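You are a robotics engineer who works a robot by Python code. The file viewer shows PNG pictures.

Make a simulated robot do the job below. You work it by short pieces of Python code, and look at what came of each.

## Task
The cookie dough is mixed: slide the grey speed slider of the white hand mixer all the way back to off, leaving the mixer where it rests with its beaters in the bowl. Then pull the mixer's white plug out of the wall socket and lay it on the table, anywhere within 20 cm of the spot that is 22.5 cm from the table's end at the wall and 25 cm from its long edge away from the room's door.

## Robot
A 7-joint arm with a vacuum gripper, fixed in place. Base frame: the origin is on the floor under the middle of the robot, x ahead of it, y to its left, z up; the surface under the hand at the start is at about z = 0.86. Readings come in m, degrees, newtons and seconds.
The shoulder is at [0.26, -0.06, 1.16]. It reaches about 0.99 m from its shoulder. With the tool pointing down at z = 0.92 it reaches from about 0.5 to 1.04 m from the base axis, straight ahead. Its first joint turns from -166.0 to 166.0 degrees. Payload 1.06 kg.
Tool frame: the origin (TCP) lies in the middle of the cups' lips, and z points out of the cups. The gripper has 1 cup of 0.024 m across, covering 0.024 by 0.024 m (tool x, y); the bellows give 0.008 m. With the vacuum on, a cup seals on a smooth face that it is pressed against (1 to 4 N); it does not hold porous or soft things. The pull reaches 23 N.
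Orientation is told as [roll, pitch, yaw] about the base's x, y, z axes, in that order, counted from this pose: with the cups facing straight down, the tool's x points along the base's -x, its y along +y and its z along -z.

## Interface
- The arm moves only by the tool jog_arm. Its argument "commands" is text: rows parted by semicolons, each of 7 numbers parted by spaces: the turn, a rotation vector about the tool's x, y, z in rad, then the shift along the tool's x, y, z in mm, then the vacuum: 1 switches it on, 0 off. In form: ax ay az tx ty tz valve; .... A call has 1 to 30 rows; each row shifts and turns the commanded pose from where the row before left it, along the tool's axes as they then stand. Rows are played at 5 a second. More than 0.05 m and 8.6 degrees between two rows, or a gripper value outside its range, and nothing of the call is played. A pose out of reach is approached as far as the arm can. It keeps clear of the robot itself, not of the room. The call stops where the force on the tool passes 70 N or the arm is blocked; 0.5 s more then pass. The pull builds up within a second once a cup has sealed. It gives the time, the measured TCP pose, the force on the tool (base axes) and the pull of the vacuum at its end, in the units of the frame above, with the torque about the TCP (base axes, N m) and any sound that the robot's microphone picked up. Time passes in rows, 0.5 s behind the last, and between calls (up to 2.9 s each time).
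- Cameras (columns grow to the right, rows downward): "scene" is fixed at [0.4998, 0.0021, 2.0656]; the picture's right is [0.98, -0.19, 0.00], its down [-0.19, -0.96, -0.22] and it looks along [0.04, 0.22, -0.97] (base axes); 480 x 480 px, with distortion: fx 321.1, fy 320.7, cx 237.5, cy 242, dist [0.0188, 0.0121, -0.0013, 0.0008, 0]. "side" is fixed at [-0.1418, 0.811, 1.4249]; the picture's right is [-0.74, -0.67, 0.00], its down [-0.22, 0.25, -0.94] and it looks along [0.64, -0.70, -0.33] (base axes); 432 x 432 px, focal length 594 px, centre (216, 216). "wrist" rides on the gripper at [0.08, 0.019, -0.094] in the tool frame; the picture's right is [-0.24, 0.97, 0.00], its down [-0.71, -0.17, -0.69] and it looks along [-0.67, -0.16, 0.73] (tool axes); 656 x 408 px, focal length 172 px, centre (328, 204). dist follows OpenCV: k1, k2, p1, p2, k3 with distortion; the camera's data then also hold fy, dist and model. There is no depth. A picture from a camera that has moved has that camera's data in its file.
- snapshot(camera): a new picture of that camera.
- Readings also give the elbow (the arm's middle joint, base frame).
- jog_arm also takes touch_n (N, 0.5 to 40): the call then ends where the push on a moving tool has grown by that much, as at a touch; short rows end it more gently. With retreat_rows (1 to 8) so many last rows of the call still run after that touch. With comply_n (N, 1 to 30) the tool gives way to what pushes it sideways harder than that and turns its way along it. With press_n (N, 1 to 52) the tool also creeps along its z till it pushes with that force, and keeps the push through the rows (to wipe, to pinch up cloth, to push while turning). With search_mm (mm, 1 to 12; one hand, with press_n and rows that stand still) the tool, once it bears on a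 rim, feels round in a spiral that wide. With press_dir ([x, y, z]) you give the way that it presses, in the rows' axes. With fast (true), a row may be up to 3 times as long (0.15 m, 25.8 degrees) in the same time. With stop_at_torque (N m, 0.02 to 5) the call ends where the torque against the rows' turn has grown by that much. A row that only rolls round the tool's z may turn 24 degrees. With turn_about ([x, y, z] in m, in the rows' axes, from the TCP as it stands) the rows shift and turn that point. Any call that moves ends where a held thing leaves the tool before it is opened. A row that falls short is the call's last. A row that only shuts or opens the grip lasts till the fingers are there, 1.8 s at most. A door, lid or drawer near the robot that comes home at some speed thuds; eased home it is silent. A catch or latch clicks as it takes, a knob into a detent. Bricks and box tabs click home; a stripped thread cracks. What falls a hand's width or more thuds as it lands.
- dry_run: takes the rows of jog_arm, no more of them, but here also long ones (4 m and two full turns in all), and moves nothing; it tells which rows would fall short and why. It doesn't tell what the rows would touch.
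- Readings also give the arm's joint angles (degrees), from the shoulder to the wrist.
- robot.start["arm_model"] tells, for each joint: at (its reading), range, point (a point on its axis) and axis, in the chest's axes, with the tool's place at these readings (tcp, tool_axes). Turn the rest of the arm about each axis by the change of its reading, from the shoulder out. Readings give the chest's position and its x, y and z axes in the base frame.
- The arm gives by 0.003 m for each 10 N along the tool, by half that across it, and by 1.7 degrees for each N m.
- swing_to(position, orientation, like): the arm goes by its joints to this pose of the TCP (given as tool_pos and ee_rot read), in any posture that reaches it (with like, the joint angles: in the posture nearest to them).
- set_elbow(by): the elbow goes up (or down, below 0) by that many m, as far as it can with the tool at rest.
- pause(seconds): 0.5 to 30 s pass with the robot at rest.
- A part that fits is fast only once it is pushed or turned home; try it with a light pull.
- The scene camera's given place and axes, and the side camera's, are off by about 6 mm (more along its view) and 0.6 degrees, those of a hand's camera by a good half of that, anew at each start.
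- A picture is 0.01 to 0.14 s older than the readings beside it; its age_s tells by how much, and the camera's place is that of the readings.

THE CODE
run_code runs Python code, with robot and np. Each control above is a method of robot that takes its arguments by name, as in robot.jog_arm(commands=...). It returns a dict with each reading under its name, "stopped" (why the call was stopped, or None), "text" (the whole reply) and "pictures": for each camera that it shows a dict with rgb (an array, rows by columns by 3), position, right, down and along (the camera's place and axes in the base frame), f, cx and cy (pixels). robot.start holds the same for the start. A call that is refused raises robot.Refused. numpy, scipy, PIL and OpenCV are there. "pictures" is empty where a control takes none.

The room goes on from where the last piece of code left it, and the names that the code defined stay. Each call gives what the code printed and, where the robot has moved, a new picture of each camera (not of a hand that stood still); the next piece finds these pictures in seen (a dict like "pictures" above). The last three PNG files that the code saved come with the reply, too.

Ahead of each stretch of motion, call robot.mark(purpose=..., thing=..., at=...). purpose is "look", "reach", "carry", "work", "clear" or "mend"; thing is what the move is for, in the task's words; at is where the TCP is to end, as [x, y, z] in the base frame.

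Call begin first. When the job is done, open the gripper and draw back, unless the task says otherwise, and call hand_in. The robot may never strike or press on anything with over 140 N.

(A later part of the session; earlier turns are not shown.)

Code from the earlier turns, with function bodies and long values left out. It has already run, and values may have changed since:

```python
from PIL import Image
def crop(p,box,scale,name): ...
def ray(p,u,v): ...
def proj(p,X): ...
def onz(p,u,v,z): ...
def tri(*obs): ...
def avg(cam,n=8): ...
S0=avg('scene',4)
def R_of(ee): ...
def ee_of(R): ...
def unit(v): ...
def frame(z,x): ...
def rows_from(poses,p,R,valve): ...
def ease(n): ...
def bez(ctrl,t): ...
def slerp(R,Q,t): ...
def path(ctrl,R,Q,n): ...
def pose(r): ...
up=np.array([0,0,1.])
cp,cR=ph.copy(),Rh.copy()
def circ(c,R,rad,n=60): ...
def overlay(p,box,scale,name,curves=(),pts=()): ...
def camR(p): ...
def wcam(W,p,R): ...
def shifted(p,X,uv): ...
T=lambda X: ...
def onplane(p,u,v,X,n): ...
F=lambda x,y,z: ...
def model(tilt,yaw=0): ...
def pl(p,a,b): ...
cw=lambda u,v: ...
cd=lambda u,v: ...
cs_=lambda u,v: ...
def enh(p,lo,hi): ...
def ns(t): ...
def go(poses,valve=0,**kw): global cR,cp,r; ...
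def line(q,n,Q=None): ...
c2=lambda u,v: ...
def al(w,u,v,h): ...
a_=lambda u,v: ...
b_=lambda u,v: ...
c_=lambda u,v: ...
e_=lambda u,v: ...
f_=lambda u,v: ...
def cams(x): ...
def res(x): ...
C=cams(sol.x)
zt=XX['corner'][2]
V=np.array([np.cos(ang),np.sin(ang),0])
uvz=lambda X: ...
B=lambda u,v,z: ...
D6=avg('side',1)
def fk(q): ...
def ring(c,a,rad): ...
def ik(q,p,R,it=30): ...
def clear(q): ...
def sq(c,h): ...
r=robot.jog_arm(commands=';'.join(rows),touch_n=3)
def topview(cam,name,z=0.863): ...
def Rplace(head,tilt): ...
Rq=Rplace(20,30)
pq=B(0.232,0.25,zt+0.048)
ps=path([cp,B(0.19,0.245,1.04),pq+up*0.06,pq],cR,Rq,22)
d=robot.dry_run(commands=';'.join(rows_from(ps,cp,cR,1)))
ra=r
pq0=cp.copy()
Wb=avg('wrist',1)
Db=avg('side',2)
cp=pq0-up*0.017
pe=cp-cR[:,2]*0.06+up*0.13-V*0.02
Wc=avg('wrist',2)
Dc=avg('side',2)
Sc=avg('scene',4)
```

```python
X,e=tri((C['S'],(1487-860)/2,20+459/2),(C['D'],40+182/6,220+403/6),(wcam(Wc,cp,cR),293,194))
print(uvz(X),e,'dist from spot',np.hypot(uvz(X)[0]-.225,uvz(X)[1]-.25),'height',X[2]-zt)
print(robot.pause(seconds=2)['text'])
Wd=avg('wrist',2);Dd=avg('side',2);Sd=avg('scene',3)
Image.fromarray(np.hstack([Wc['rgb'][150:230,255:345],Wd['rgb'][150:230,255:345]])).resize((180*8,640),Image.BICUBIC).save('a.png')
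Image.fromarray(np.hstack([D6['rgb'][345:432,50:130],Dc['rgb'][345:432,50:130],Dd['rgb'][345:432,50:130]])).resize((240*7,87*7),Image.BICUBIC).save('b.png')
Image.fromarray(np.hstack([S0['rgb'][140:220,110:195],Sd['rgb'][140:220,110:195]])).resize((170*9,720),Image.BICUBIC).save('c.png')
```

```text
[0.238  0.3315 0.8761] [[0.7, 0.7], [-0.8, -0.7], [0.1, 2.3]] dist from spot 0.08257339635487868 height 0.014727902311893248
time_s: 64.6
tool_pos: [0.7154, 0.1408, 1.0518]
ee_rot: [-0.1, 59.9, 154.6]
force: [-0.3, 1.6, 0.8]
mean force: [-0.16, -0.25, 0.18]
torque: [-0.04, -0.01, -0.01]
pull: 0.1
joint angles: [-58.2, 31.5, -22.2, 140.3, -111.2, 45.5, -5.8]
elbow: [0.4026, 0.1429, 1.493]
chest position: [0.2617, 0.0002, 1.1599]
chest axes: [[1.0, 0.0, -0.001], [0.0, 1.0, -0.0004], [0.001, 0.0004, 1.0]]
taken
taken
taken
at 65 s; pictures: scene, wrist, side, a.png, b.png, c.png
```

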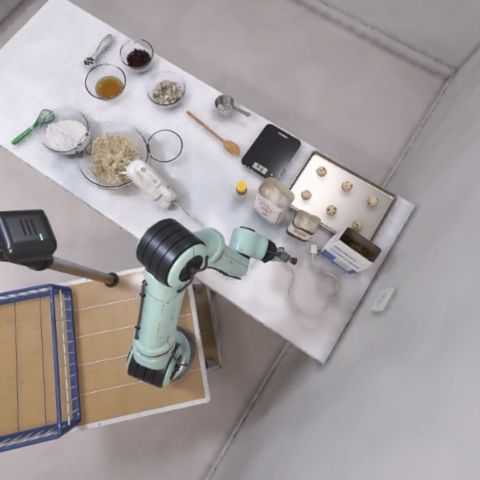

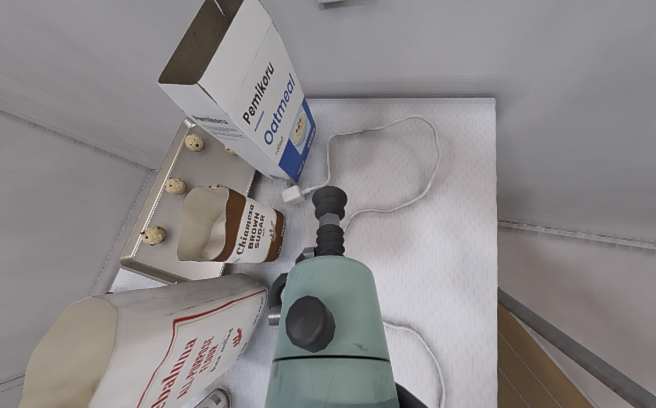

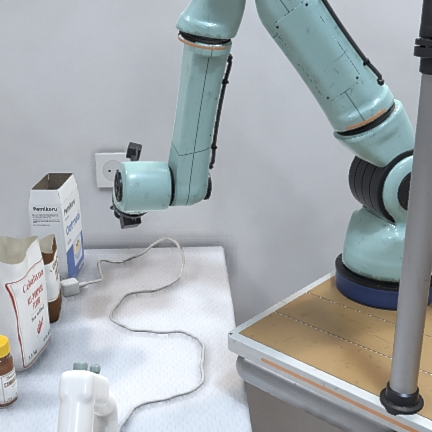

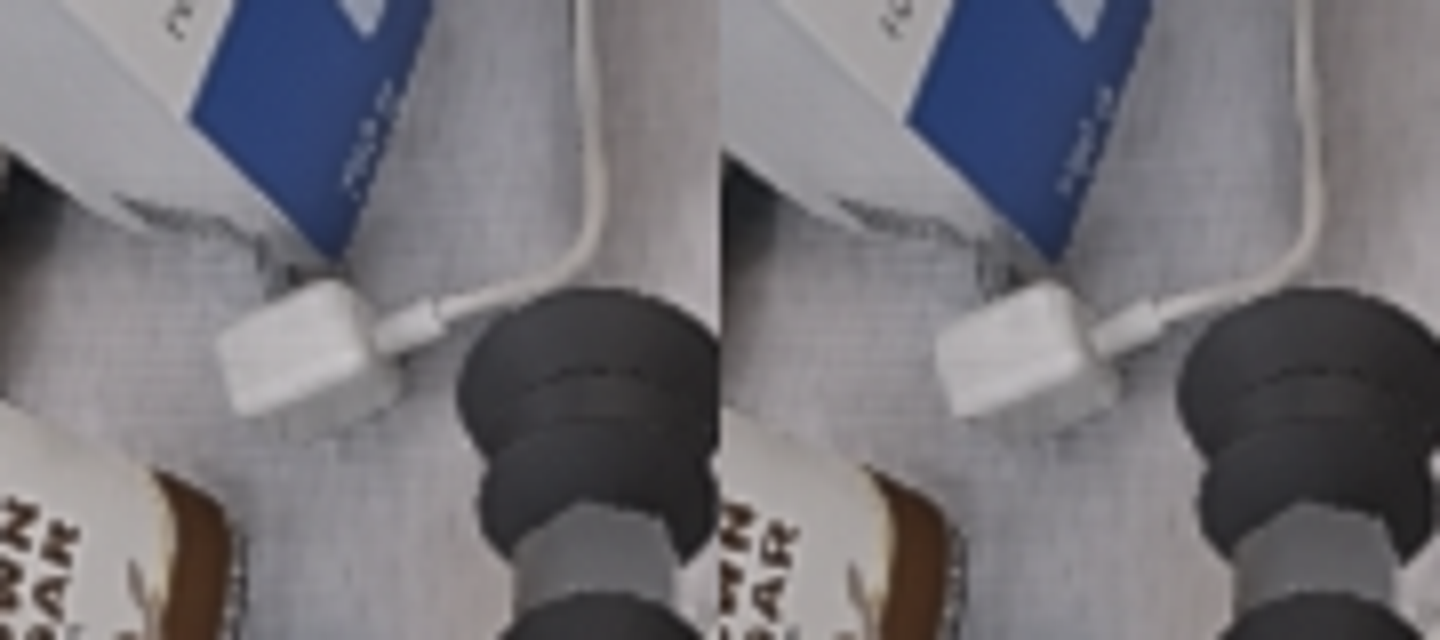

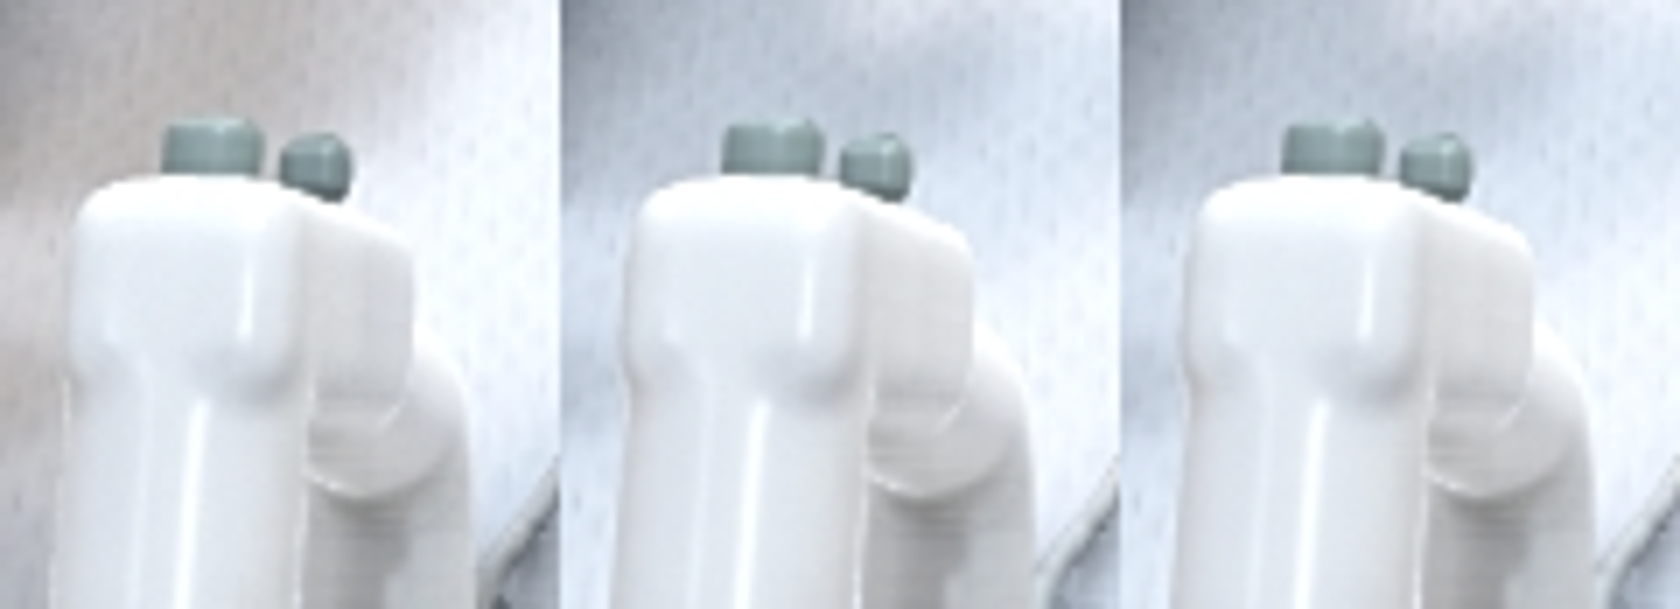

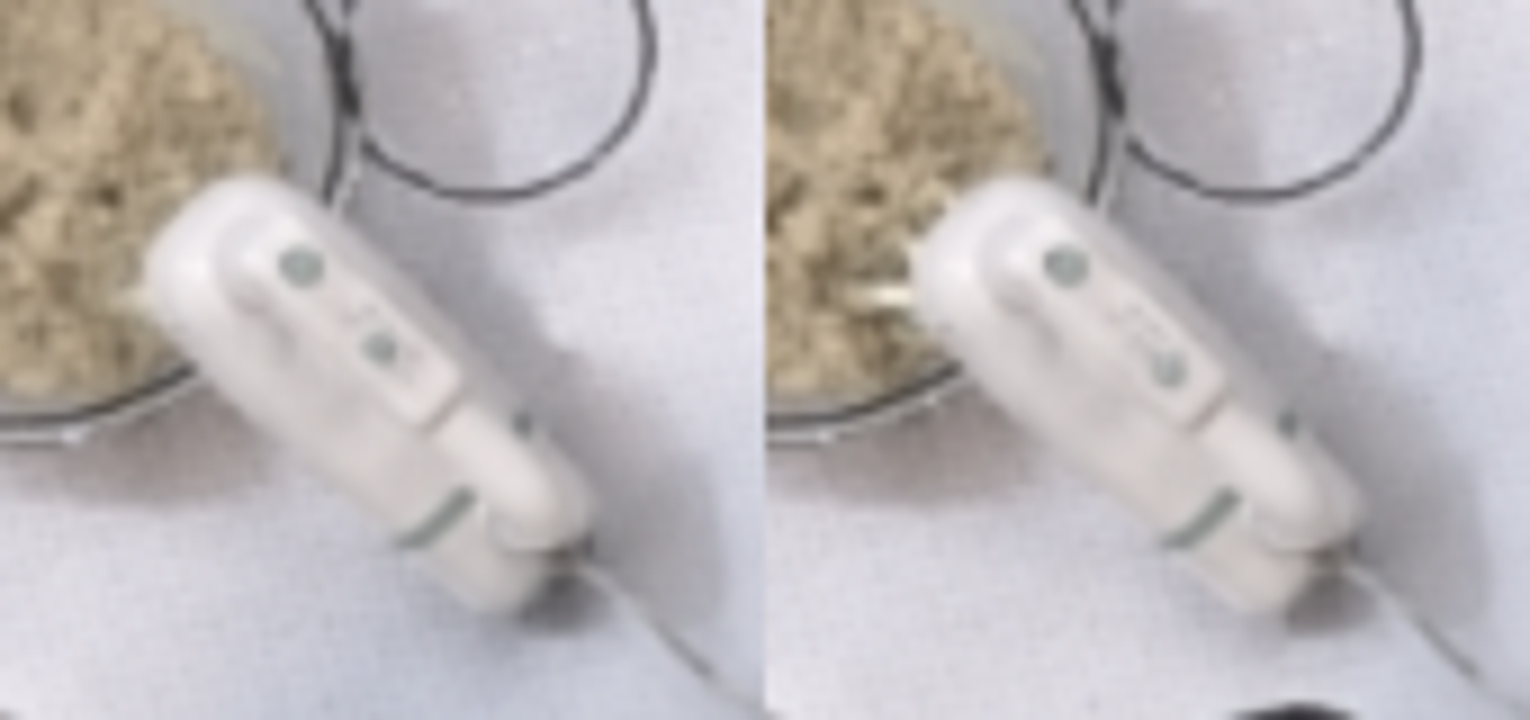

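Request:
hand_in()

```text
Handed in.
```

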